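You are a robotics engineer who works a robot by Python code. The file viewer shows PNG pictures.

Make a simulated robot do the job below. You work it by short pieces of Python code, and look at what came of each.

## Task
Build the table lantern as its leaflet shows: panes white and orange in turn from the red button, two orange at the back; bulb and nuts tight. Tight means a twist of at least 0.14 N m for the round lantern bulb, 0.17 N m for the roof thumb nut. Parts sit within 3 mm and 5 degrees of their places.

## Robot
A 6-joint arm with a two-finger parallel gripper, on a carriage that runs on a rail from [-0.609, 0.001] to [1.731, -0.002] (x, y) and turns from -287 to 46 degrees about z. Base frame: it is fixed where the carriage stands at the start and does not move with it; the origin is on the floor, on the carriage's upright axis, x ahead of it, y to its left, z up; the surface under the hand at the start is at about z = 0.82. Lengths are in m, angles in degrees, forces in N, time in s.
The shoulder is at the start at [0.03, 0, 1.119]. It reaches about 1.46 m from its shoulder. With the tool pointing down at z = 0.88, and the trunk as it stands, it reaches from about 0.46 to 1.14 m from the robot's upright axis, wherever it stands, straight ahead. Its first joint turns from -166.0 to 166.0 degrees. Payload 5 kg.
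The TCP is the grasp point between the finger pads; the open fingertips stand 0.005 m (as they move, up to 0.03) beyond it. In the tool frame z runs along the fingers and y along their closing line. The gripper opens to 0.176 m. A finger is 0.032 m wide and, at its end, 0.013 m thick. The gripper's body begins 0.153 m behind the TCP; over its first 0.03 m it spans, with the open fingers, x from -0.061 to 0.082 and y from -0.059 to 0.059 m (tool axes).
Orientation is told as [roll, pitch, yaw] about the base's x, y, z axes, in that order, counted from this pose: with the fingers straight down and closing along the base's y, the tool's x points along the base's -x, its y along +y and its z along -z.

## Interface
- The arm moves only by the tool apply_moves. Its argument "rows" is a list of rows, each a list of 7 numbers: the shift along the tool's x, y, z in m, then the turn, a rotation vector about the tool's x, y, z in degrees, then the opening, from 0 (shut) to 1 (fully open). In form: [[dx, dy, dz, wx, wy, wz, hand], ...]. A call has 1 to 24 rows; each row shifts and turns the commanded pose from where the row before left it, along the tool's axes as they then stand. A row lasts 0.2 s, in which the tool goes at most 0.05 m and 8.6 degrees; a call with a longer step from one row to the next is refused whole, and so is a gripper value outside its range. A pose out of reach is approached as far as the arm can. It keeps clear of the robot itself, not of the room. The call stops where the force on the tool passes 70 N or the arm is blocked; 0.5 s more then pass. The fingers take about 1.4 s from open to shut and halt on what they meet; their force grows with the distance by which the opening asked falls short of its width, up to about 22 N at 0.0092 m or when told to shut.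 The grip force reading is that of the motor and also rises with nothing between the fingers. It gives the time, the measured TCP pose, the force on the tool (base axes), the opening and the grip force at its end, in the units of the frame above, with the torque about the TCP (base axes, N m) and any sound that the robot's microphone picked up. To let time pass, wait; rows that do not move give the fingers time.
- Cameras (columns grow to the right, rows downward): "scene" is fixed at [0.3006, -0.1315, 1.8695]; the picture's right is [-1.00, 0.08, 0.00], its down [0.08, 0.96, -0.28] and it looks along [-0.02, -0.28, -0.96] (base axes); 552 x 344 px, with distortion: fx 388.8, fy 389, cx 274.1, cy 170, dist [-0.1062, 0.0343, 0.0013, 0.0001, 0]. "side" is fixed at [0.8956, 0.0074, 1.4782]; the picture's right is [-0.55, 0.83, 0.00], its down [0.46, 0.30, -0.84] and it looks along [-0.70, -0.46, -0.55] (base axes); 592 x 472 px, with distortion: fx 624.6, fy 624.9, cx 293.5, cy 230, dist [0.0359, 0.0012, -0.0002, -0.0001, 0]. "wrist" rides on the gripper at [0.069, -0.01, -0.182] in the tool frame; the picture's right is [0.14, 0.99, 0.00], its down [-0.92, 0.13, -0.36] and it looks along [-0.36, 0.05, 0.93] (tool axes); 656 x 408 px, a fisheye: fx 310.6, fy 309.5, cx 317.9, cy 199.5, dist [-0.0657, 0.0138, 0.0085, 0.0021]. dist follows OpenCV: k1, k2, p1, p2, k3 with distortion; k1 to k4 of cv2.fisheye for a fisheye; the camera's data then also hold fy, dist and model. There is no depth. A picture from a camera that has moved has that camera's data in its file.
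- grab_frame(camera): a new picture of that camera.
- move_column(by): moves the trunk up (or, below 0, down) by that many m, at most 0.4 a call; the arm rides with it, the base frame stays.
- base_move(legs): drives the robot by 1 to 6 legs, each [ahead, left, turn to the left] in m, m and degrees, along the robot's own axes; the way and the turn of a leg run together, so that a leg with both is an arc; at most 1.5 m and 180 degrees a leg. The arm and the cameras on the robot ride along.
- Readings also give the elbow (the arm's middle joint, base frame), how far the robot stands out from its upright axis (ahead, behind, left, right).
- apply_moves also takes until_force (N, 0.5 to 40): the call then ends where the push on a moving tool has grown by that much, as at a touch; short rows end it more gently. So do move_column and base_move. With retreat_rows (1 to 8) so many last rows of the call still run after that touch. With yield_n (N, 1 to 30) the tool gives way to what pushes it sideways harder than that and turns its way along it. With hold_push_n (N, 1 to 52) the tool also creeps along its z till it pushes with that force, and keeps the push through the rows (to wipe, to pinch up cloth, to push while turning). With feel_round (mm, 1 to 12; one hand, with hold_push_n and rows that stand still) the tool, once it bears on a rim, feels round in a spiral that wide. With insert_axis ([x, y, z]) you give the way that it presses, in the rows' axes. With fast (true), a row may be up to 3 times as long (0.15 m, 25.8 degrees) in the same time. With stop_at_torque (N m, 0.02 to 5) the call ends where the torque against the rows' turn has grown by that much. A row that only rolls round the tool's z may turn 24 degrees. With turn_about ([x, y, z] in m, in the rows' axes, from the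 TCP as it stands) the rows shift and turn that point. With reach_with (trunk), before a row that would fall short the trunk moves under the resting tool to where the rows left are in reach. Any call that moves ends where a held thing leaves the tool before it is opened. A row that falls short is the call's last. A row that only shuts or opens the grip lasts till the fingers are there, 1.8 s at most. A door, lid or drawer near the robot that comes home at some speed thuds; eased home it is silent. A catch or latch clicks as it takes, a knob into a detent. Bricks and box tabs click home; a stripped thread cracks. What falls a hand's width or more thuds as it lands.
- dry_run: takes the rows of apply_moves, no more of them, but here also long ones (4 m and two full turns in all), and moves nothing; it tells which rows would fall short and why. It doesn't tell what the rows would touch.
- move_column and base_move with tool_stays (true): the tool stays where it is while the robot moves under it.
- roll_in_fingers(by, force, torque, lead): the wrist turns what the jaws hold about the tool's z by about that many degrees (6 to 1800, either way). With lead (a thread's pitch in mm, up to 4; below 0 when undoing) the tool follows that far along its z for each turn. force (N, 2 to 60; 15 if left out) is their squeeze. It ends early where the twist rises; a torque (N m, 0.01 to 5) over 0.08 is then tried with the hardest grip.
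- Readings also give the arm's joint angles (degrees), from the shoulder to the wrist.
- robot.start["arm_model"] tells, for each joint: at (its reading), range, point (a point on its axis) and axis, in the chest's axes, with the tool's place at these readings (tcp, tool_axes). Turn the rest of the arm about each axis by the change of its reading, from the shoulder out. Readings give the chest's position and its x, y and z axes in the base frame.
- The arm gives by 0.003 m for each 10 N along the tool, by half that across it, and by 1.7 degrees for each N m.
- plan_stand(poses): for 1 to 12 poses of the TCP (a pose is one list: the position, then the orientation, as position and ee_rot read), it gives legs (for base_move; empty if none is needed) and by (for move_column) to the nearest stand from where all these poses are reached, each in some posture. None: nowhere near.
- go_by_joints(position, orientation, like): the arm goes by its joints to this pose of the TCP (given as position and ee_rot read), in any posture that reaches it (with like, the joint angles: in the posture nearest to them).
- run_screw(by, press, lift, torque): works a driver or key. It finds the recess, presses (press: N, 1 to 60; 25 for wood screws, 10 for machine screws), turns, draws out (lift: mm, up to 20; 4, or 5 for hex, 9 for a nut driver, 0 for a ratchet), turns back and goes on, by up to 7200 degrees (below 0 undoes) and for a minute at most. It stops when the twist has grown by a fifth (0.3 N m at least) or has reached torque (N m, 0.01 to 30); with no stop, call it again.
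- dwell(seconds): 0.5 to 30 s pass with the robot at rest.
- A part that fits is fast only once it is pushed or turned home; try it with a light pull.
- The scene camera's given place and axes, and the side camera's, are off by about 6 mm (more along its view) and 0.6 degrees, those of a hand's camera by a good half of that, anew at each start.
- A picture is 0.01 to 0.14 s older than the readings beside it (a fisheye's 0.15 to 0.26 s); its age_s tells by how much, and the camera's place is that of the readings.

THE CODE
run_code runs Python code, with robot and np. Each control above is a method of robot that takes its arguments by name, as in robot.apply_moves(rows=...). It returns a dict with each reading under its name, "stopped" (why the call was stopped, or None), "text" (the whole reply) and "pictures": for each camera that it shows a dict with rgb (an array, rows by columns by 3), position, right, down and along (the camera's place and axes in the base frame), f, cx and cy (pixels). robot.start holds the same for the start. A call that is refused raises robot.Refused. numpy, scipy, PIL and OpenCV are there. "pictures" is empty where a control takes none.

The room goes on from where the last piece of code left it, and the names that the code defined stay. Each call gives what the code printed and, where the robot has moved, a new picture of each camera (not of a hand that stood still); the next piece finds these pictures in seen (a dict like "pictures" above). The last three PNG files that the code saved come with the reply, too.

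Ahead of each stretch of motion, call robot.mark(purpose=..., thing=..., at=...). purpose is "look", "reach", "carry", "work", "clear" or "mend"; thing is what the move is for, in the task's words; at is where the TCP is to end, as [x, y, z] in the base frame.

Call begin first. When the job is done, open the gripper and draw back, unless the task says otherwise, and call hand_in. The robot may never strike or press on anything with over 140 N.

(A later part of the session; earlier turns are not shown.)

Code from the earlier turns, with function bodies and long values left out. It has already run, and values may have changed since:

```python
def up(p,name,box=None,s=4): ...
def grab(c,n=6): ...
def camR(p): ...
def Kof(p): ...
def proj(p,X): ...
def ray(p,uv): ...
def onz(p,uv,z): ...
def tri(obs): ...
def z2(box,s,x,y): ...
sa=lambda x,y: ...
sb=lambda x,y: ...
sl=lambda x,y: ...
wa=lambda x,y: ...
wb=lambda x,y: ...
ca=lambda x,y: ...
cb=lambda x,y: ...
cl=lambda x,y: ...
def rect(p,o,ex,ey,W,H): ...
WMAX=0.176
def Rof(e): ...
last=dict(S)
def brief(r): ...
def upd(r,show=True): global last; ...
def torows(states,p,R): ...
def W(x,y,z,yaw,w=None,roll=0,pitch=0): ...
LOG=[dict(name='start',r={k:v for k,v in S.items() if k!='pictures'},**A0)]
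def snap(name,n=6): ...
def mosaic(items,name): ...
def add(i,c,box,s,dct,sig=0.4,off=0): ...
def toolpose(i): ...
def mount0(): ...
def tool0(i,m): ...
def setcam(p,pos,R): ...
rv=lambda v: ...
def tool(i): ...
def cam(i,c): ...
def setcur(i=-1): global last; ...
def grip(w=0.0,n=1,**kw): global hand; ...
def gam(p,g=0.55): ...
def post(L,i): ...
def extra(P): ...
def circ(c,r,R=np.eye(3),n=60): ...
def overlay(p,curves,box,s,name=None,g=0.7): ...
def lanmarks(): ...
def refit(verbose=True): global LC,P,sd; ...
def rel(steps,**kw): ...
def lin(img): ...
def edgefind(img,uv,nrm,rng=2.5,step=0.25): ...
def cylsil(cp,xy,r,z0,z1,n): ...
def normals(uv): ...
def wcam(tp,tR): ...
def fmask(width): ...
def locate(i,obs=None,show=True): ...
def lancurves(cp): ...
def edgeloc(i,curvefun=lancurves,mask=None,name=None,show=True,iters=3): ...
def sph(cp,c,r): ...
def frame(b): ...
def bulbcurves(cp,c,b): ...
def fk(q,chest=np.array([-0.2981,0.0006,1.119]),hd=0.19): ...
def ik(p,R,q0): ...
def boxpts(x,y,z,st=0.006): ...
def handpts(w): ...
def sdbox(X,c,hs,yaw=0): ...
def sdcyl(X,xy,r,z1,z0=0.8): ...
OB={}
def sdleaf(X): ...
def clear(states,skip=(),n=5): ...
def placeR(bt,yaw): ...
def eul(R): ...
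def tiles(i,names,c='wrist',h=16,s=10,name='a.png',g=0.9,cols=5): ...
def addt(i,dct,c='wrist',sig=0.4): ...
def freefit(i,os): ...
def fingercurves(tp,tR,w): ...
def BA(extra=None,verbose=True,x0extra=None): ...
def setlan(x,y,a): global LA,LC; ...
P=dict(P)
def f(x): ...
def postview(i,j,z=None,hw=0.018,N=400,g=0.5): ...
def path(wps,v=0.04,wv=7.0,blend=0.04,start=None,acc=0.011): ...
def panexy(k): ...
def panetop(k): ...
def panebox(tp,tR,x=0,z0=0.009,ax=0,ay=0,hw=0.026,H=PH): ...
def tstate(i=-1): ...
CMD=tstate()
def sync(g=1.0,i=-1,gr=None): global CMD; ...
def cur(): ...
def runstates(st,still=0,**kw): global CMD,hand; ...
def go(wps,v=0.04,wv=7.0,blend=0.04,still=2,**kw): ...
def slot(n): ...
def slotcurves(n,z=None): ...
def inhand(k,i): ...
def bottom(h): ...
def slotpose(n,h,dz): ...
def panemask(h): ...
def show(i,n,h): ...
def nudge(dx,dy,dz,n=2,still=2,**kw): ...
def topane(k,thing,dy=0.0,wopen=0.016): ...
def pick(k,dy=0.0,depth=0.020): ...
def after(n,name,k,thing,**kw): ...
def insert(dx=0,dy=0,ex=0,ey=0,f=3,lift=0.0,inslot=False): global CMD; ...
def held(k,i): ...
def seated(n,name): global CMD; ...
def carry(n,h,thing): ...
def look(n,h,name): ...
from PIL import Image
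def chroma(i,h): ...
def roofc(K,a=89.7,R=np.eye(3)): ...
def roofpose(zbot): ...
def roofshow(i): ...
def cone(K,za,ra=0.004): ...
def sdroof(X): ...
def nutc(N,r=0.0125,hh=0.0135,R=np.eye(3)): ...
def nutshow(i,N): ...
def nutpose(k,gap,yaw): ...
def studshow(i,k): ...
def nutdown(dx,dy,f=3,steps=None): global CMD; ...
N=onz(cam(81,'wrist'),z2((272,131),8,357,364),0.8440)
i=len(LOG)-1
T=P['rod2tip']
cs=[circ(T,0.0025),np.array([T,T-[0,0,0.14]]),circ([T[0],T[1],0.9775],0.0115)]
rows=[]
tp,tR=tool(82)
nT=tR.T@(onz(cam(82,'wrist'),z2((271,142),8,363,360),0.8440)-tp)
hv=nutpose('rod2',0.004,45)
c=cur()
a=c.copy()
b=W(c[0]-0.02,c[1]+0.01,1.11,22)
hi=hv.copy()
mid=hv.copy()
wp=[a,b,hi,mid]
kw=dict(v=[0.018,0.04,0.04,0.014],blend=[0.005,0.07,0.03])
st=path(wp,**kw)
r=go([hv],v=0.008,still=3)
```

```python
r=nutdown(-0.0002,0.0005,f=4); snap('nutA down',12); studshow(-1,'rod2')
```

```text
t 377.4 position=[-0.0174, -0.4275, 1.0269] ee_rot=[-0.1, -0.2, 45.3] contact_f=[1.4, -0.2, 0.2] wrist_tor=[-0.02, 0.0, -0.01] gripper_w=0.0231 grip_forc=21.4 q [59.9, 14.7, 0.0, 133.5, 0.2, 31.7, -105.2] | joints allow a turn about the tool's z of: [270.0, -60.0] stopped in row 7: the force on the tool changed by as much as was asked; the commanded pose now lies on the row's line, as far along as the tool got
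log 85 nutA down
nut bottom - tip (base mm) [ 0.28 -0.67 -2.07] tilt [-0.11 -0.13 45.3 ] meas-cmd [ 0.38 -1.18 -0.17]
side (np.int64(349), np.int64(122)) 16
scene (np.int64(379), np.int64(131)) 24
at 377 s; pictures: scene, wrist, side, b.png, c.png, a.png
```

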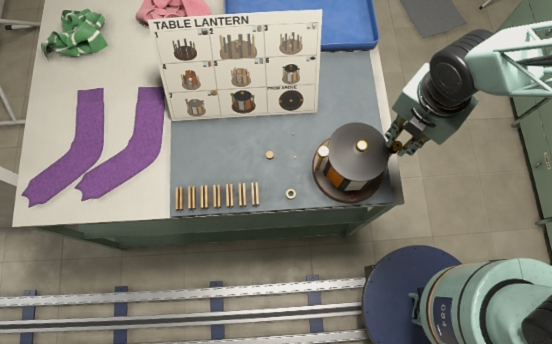

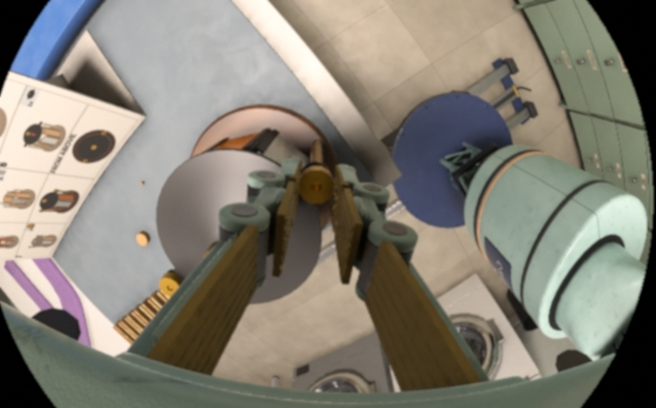

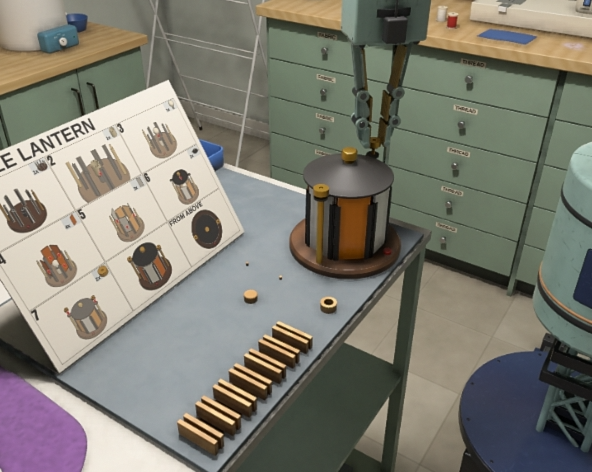

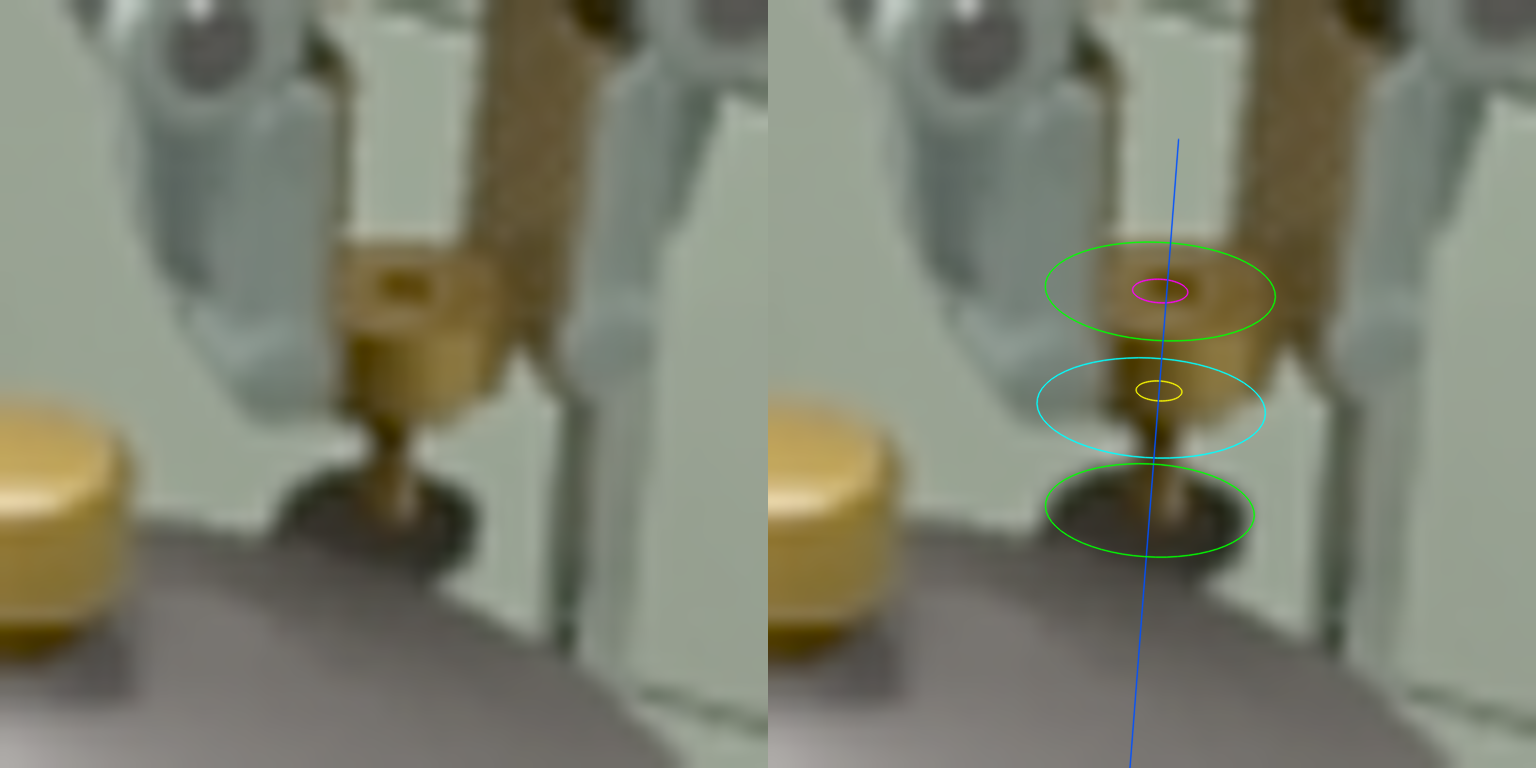

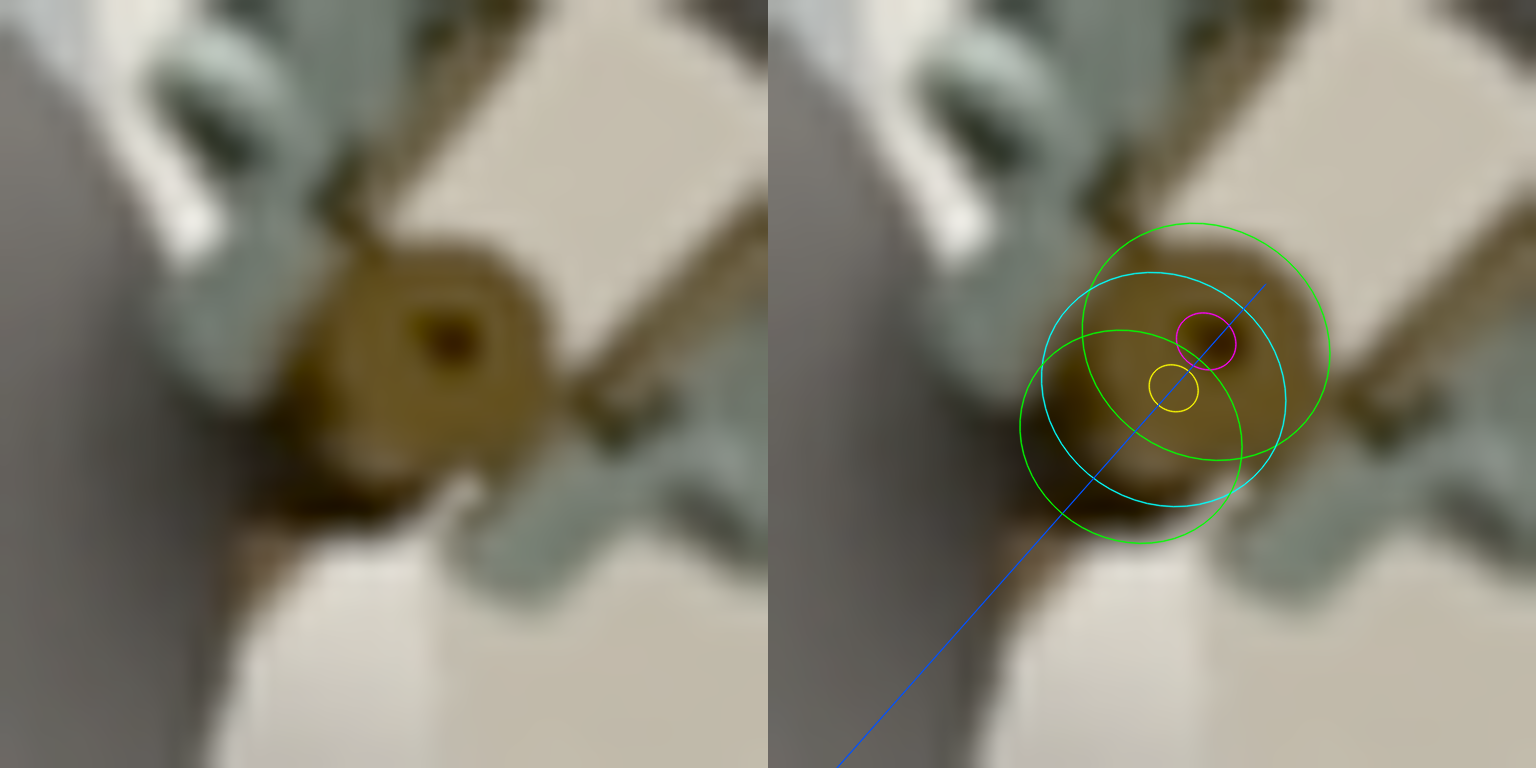

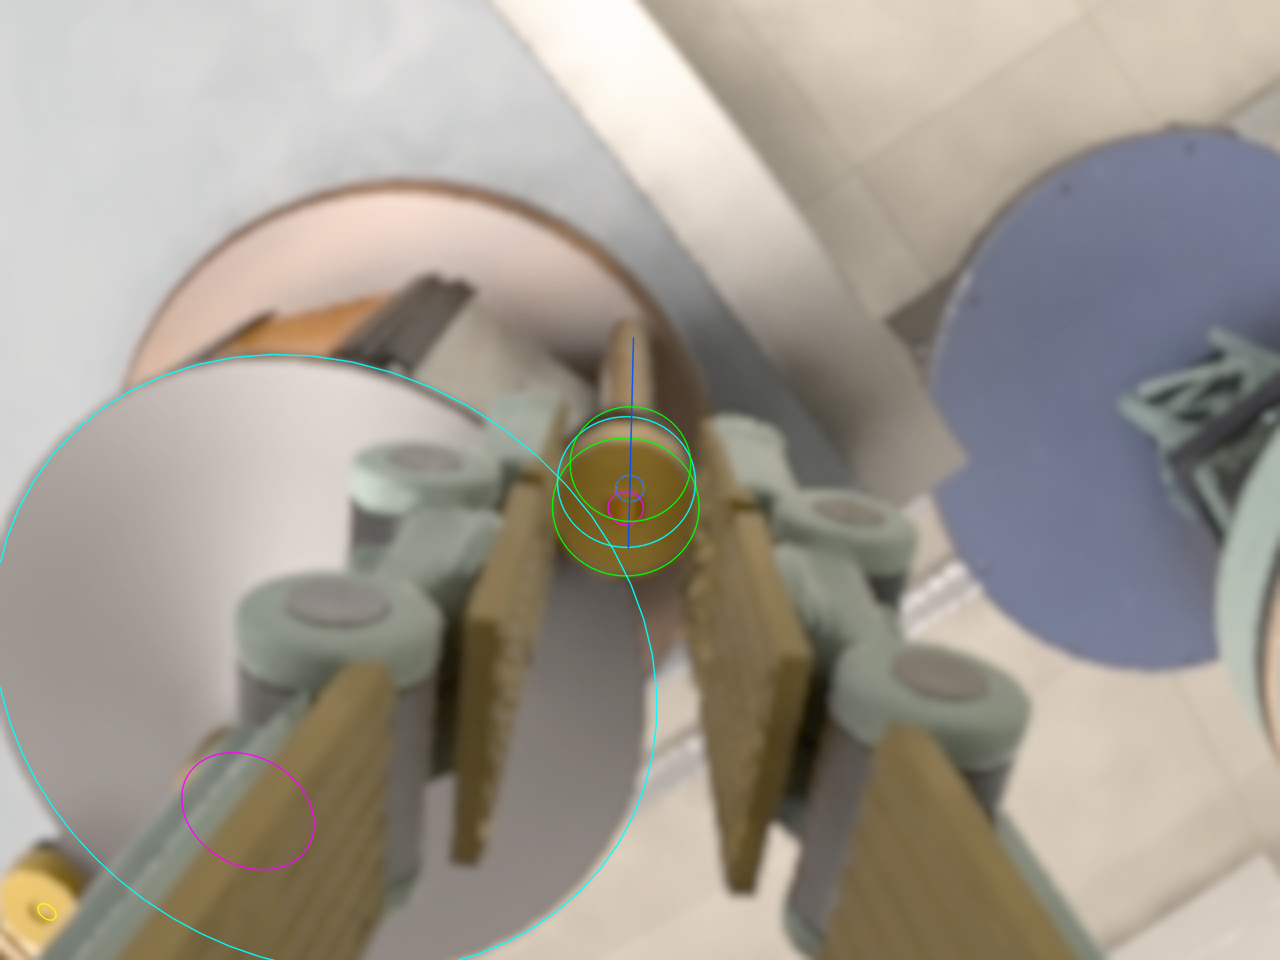

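```python
robot.mark(purpose='work',thing='second roof thumb nut',at=[-0.017,-0.4268,1.014])
R=Rof(last['ee_rot']); s=R.T@np.array([0.0001,-0.0003,0])
rows=[[*map(float,s),0,0,0,0.0]]+[[0,0,0,0,0,a,0.0] for a in [3,7,10,15]+[20]*9+[10]]+[[0,0,0,0,0,0,0.0]]*2
r=upd(robot.apply_moves(rows=rows,hold_push_n=4,stop_at_torque=0.13)); print(r['text']); snap('nutA turn1',12); sync(1.0); studshow(-1,'rod2')
```

```text
t 382.3 position=[-0.0175, -0.4266, 1.0168] ee_rot=[0.0, 0.0, 180.0] contact_f=[0.3, -0.2, 3.7] wrist_tor=[-0.03, 0.0, -0.01] gripper_w=0.0231 grip_forc=21.9 q [59.8, 15.5, 0.0, 133.9, 0.0, 30.6, 120.5] | mean force: [-0.03, 0.58, 3.71] joints allow a turn about the tool's z of: [50.0, -290.0]
time: 382.3
position: [-0.0175, -0.4266, 1.0168]
ee_rot: [0.0, 0.0, 180.0]
contact_force: [0.3, -0.2, 3.7]
mean force: [-0.03, 0.58, 3.71]
wrist_torque: [-0.03, 0.0, -0.01]
gripper_width: 0.0231
grip_force: 21.9
joint angles: [59.8, 15.5, 0.0, 133.9, 0.0, 30.6, 120.5]
elbow: [-0.1588, -0.1845, 1.7326]
joints allow a turn about the tool's z of: [50.0, -290.0]
trunk travel left (down, up): [-0.086, 0.264]
robot x, y, heading: [-0.296, -0.0003, -0.0]
stands out: [2.259, 0.542, 0.319, 0.5]
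chest position: [-0.2987, 0.0004, 1.1197]
chest axes: [[1.0, 0.0033, 0.0], [-0.0033, 1.0, -0.0001], [0.0, 0.0001, 1.0]]
log 86 nutA turn1
meas-cmd mm [ -0.1  -0.5 -10. ] deg [   0.09   -0.04 -225.01]
nut bottom - tip (base mm) [ -0.72  -0.41 -11.85] tilt [   0.09   -0.04 -180.01] meas-cmd [0. 0. 0.]
side (np.int64(349), np.int64(122)) 16
scene (np.int64(379), np.int64(131)) 24
at 382 s; pictures: scene, wrist, side, b.png, c.png, a.png
```

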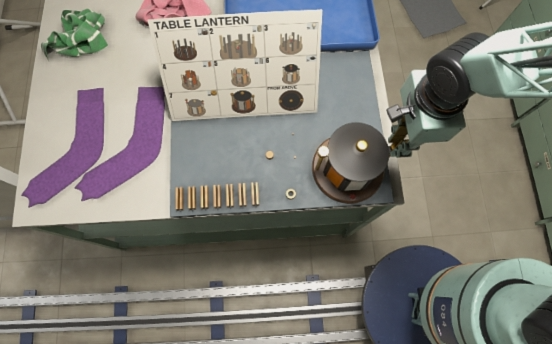

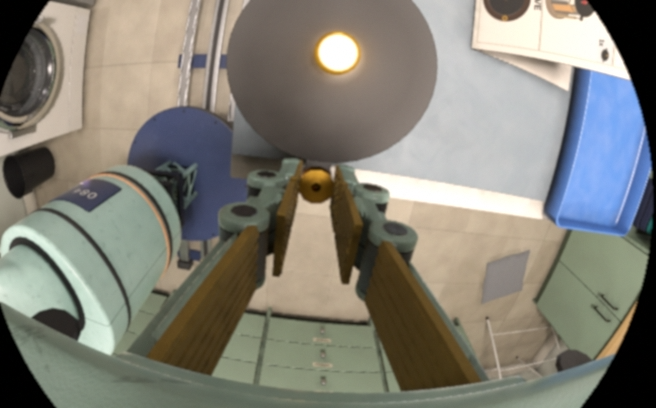

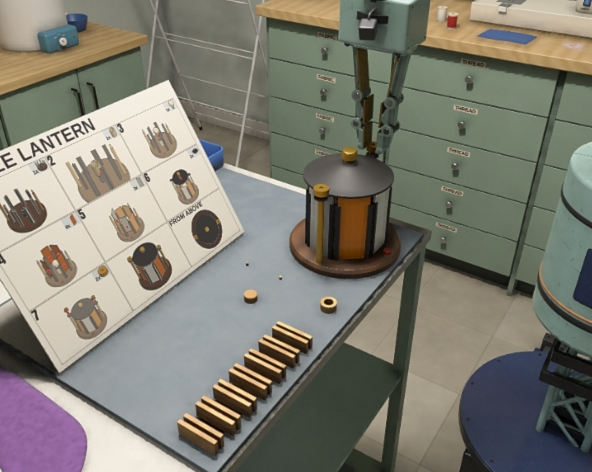

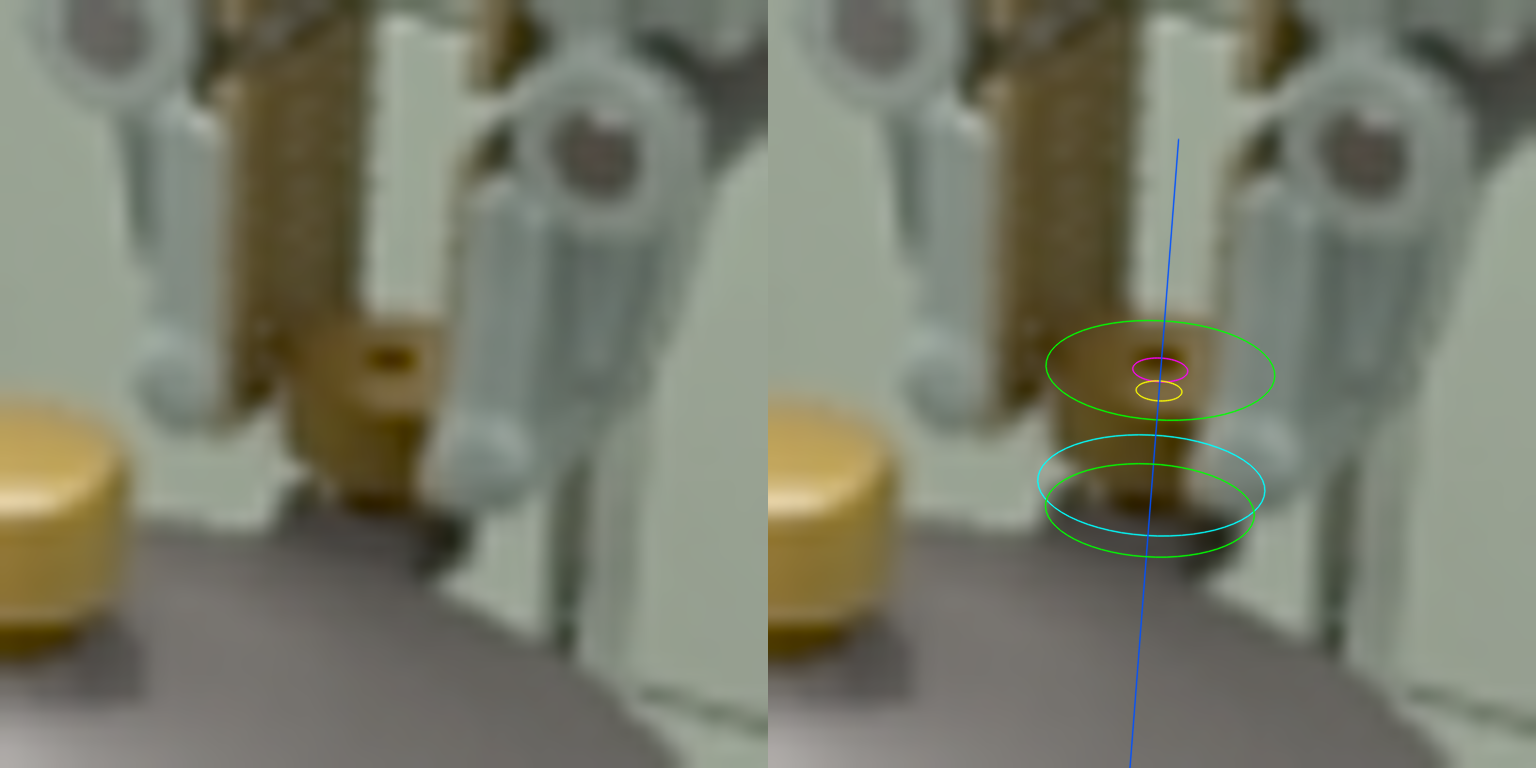

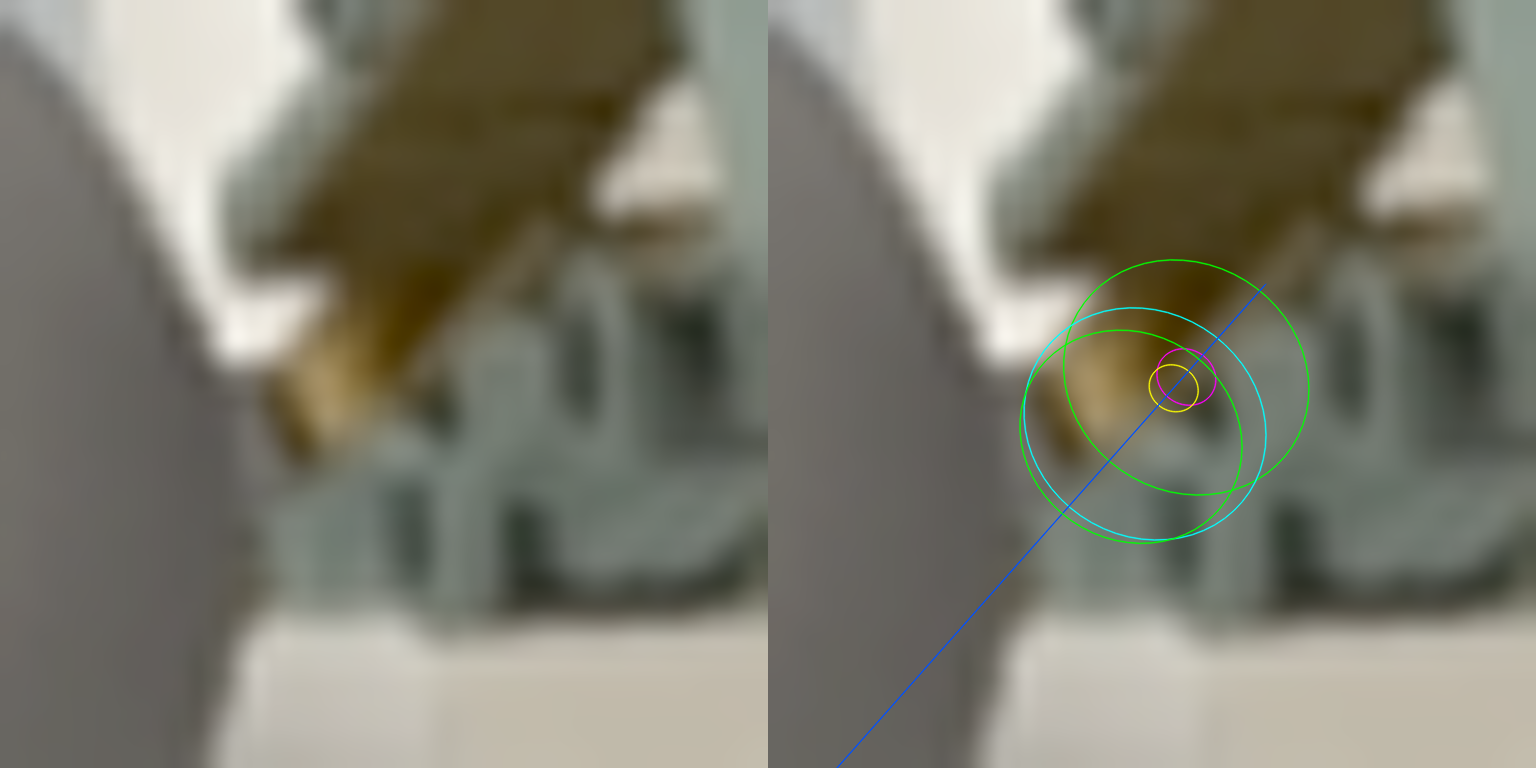

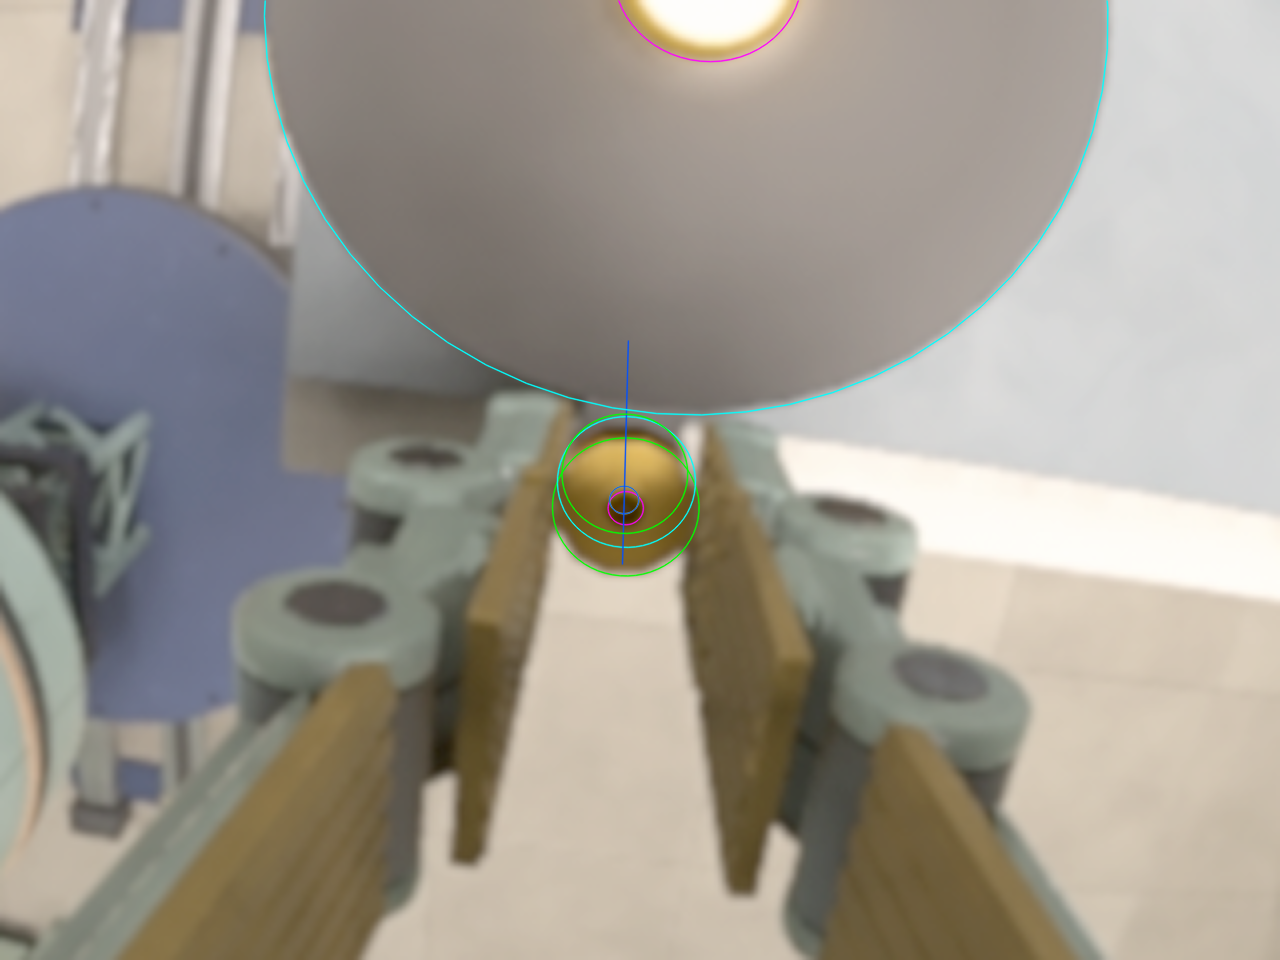

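```python
r=upd(robot.roll_in_fingers(by=1800,force=14,torque=0.22,lead=0.15)); print(r['text']); hand=last['gripper_width']/WMAX
snap('nutA roll1',12); sync(1.0); studshow(-1,'rod2'); overlay(cam(-1,'side'),lanmarks()[:3],(280,130,410,285),6,'c.png');
```

```text
t 442.5 position=[-0.0178, -0.4253, 1.0147] ee_rot=[-0.4, -0.5, -164.8] contact_f=[0.7, 0.6, -0.4] wrist_tor=[0.02, 0.0, -0.01] gripper_w=0.0353 grip_forc=0.0 q [59.6, 16.1, 0.0, 133.7, -0.7, 30.8, 106.0] | mean force: [0.23, 0.06, 0.05] fingers rolled: 1271.0 strokes: 9 stopped: the twist at the wrist rose to the torque asked for
time: 442.5
position: [-0.0178, -0.4253, 1.0147]
ee_rot: [-0.4, -0.5, -164.8]
contact_force: [0.7, 0.6, -0.4]
mean force: [0.23, 0.06, 0.05]
wrist_torque: [0.02, 0.0, -0.01]
gripper_width: 0.0353
grip_force: 0.0
joint angles: [59.6, 16.1, 0.0, 133.7, -0.7, 30.8, 106.0]
elbow: [-0.1554, -0.1919, 1.7289]
trunk travel left (down, up): [-0.086, 0.264]
robot x, y, heading: [-0.296, -0.0003, -0.0]
stands out: [2.259, 0.542, 0.319, 0.502]
chest position: [-0.2987, 0.0004, 1.1197]
chest axes: [[1.0, 0.0032, 0.0], [-0.0032, 1.0, 0.0], [0.0, 0.0, 1.0]]
fingers rolled: 1271.0
strokes: 9
stopped: the twist at the wrist rose to the torque asked for
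log 87 nutA roll1
meas-cmd mm [ 0.9  1.  -3. ] deg [-0.46 -0.46 15.25]
nut bottom - tip (base mm) [ -0.19   0.72 -14.85] tilt [  -0.37   -0.51 -164.76] meas-cmd [0. 0. 0.]
side (np.int64(349), np.int64(122)) 16
scene (np.int64(379), np.int64(131)) 24
at 443 s; pictures: scene, wrist, side, b.png, a.png, c.png
```

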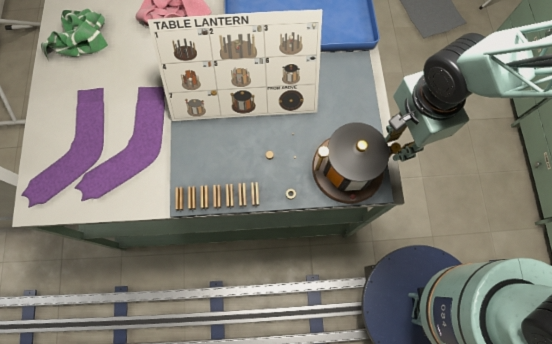

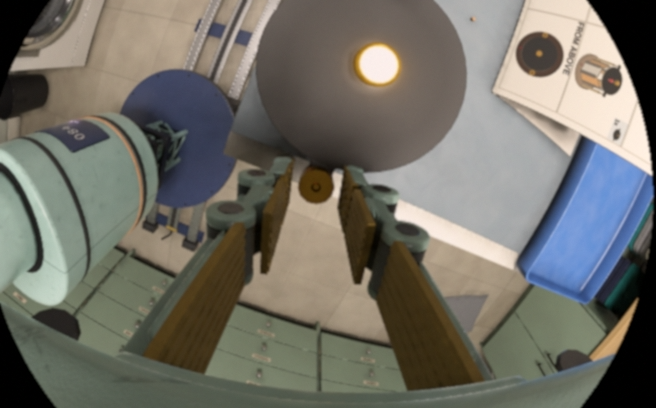

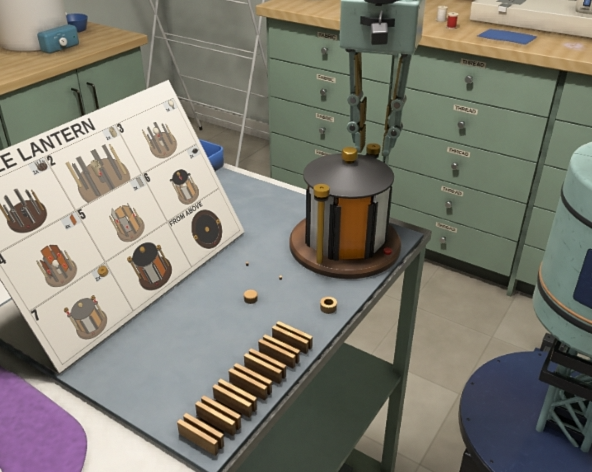

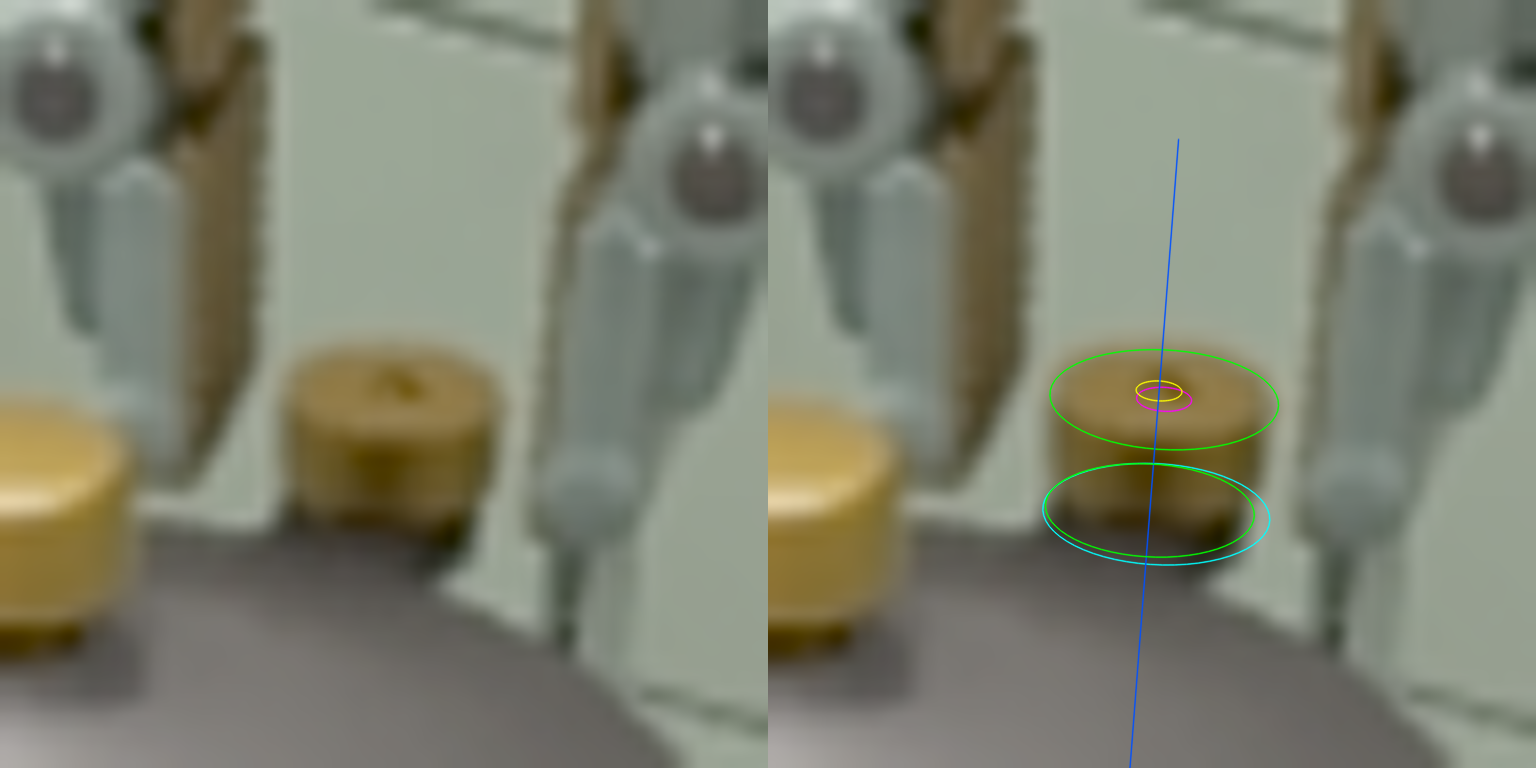

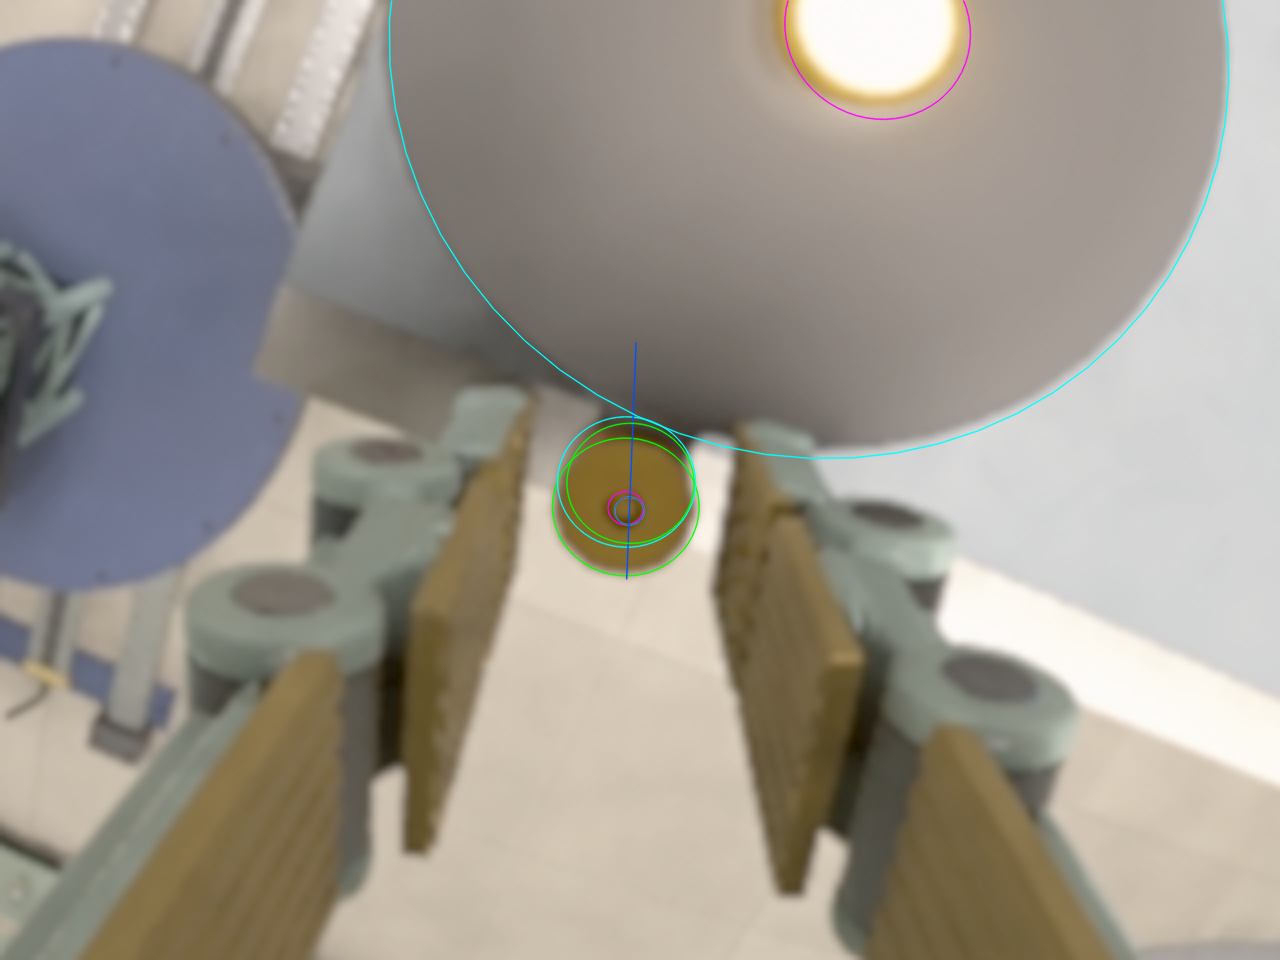

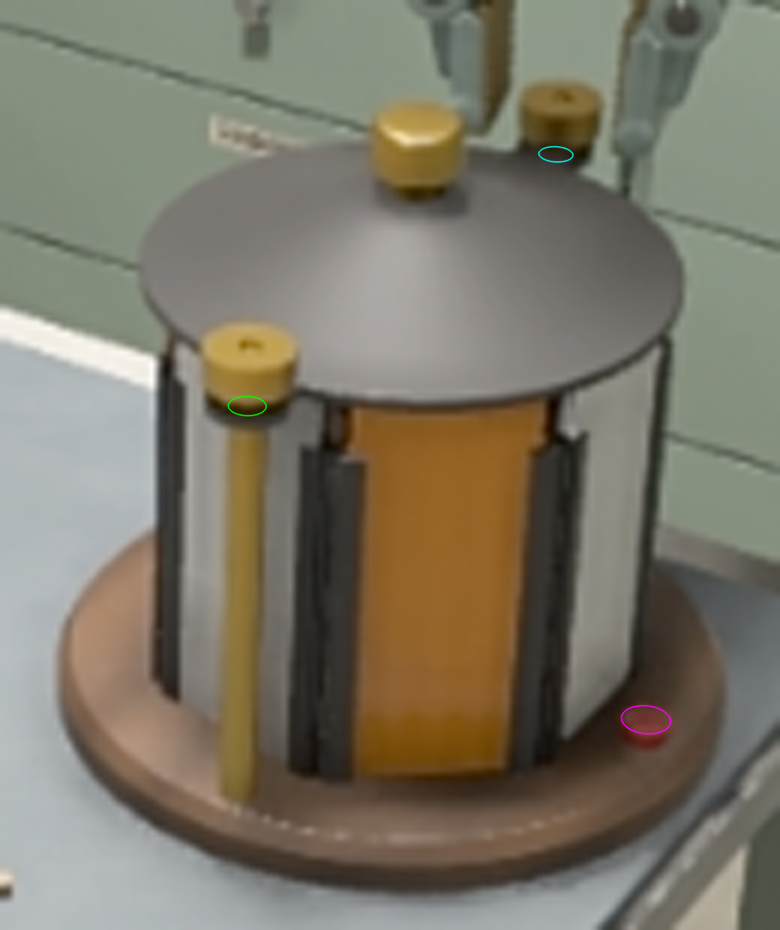

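```python
c=cur()
robot.mark(purpose='clear',thing='table lantern',at=[float(c[0]),float(c[1])-0.04,1.19])
wp=[W(c[0],c[1],1.04,c[5]),W(c[0],c[1],1.09,c[5],0.045),W(c[0],c[1]-0.04,1.19,c[5],0.12)]
kw=dict(v=[0.015,0.03,0.035],blend=[0.005,0.03]); clear(path(wp,**kw))
r=go(wp,still=3,**kw); snap('final',10); i=len(LOG)-1
mosaic([(LOG[0]['scene'],(0,0,552,344),1.5),(LOG[i]['scene'],(0,0,552,344),1.5)],'a.png')
mosaic([(LOG[0]['side'],(0,0,592,472),1.4),(LOG[i]['side'],(0,0,592,472),1.4)],'b.png')
mosaic([(LOG[i]['side'],(280,130,410,285),6),(np.rot90(LOG[82]['wrist']['rgb'][110:250,90:220],-1),(0,0,140,130),6)],'c.png')
```

```text
clear(mm): [('rods', 16, 0), ('roof', 18, 0), ('pane2', 25, 0), ('pane1', 27, 0), ('pane3', 34, 0)] of 8
t 444.8 position=[-0.0164, -0.4668, 1.1914] ee_rot=[0.0, 0.2, -164.7] contact_f=[-0.2, -0.3, 0.1] wrist_tor=[0.01, -0.01, -0.03] gripper_w=0.1198 grip_forc=0.0 q [62.0, 6.7, 0.0, 118.6, 0.2, 54.6, 102.8] | mean force: [-0.17, -0.12, 0.52] joints allow a turn about the tool's z of: [70.0, -270.0]
log 88 final
at 445 s; pictures: scene, wrist, side, a.png, b.png, c.png
```

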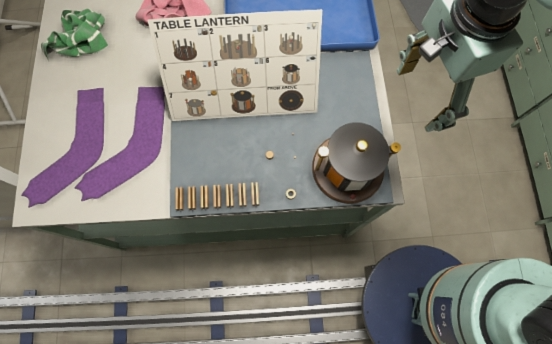

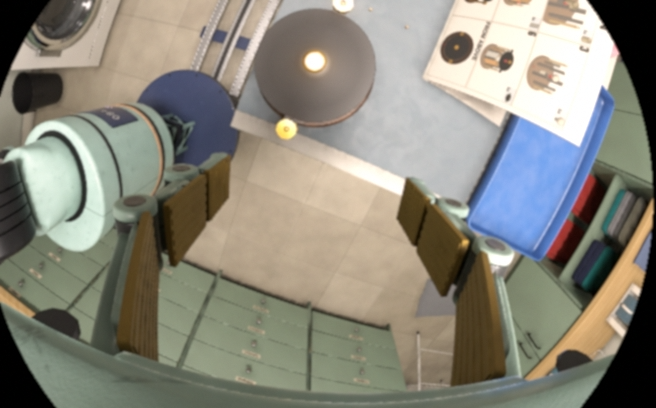

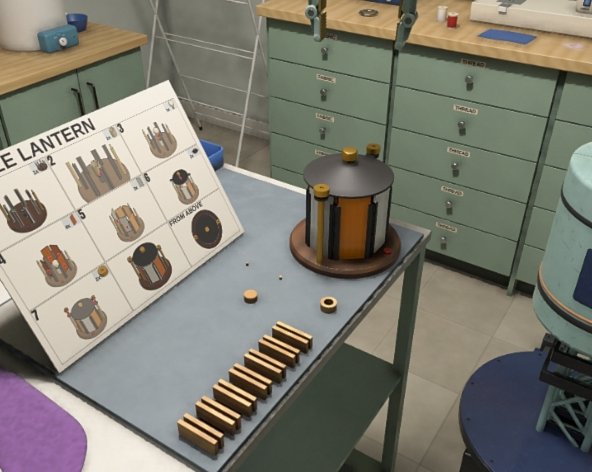

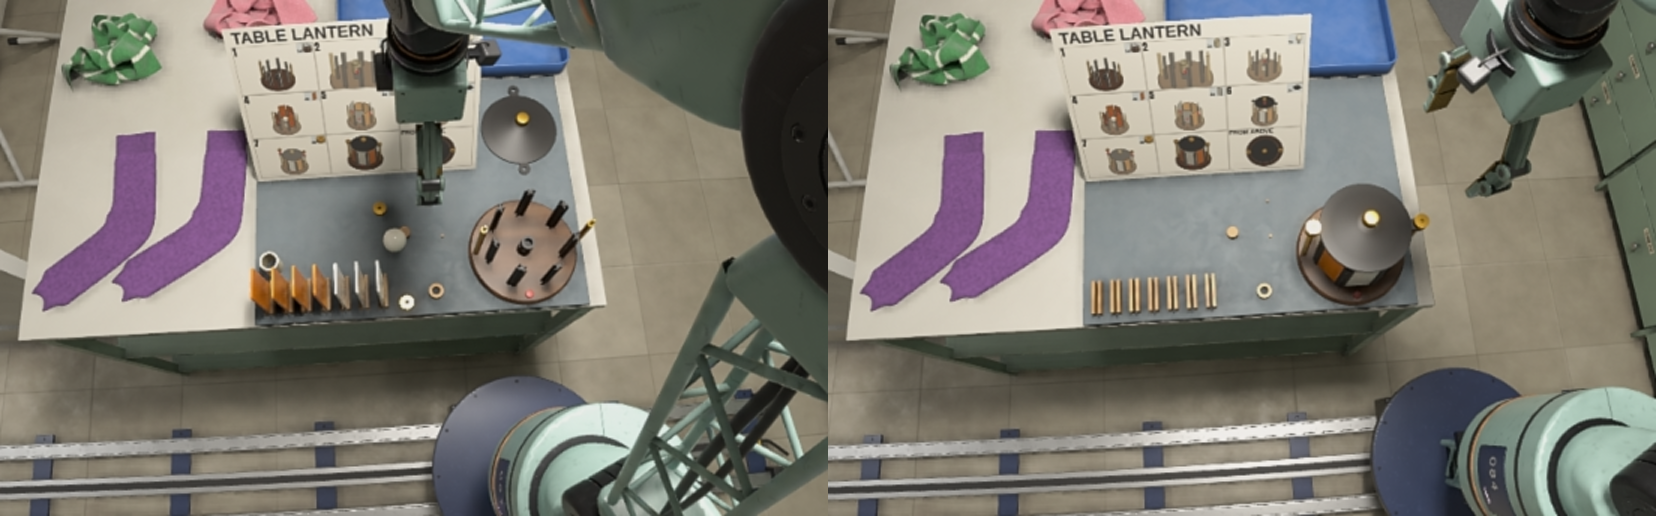

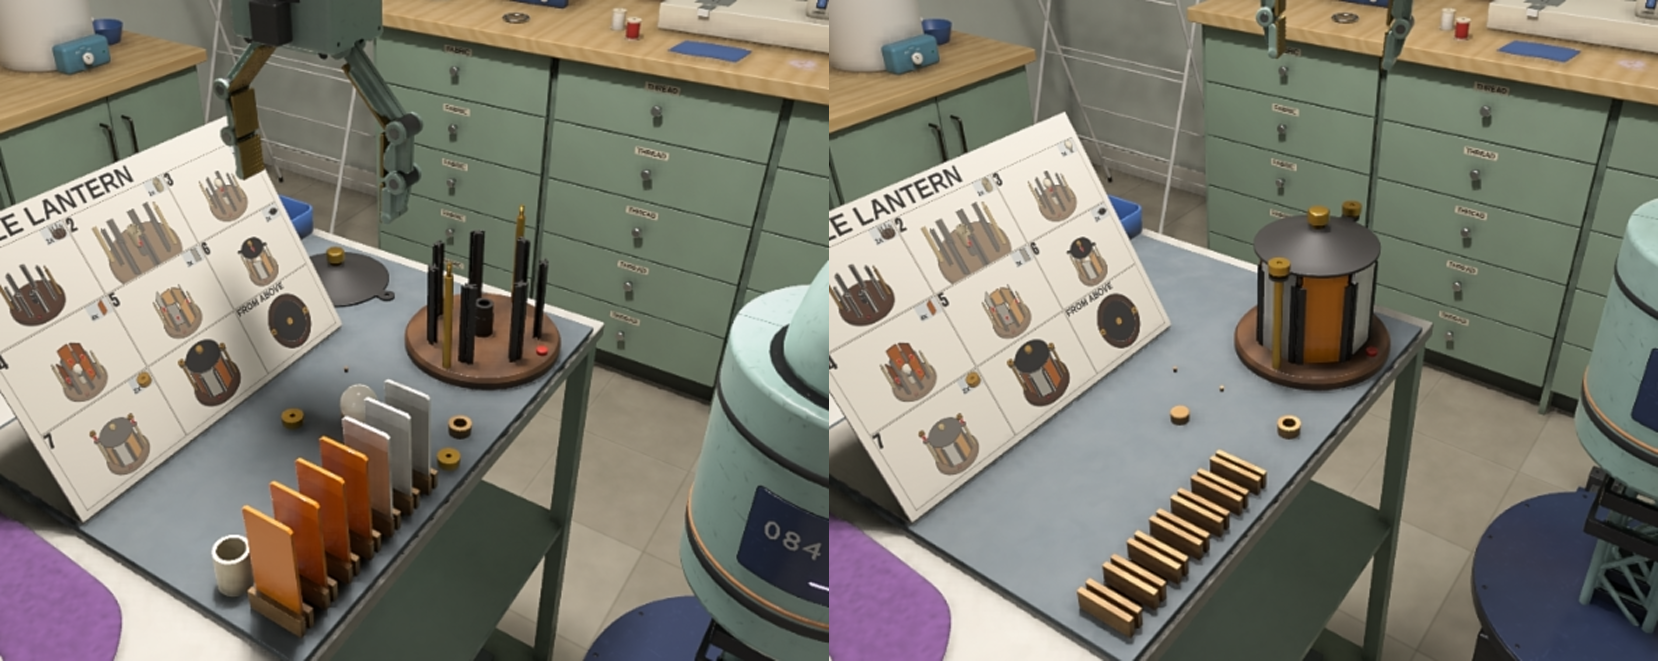

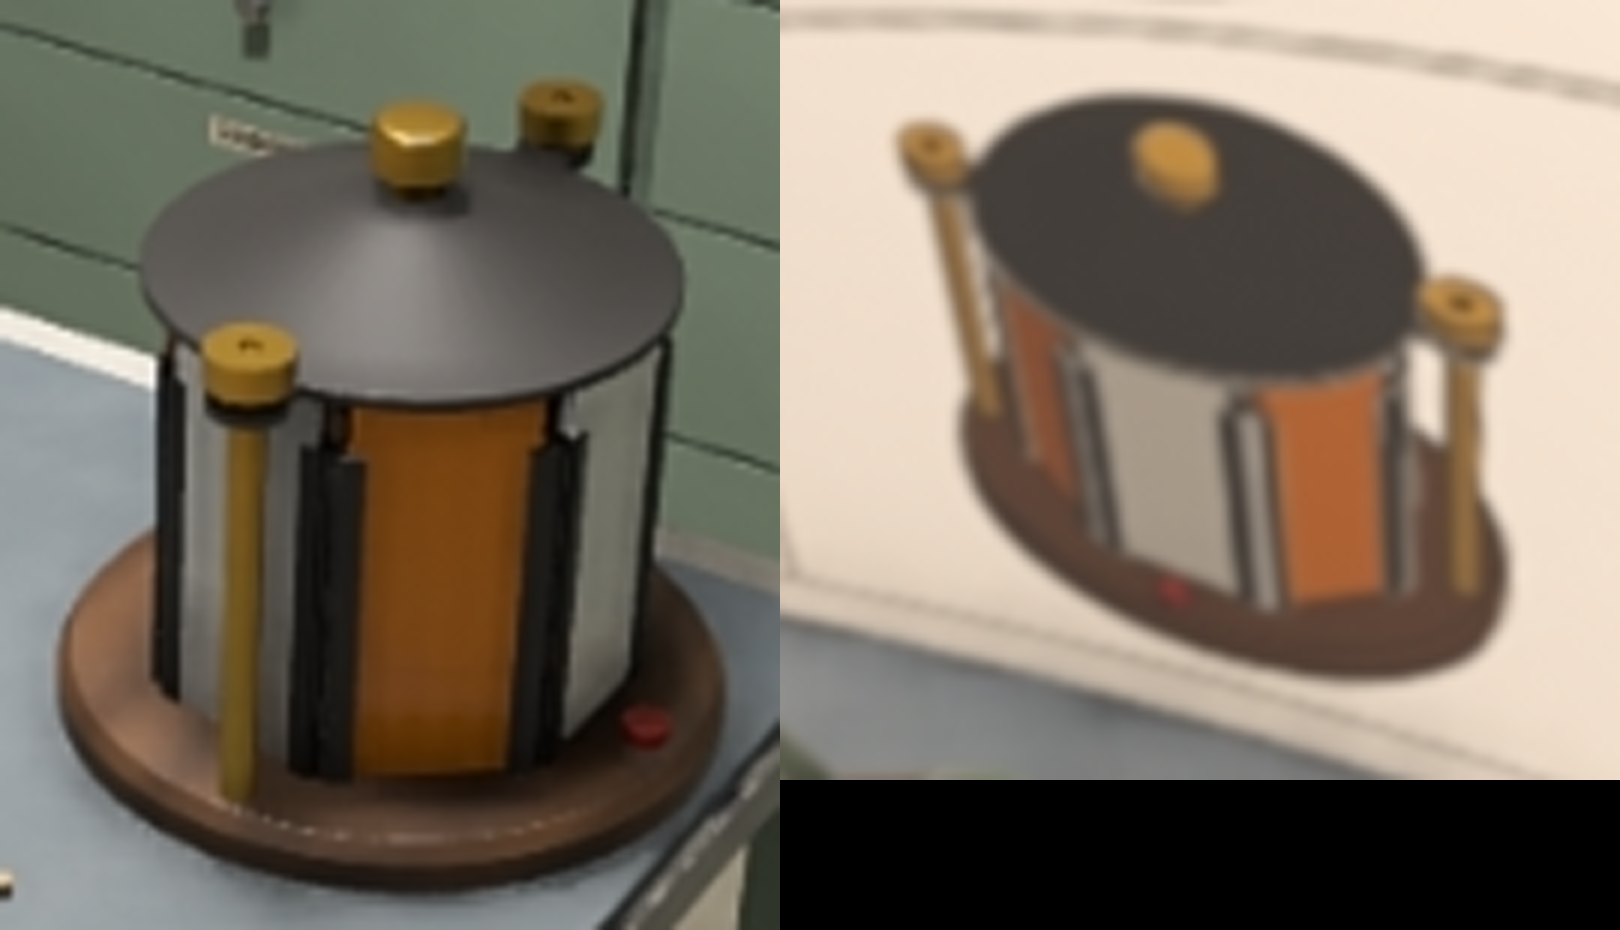

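Request:
hand_in()

```text
Handed in.
```

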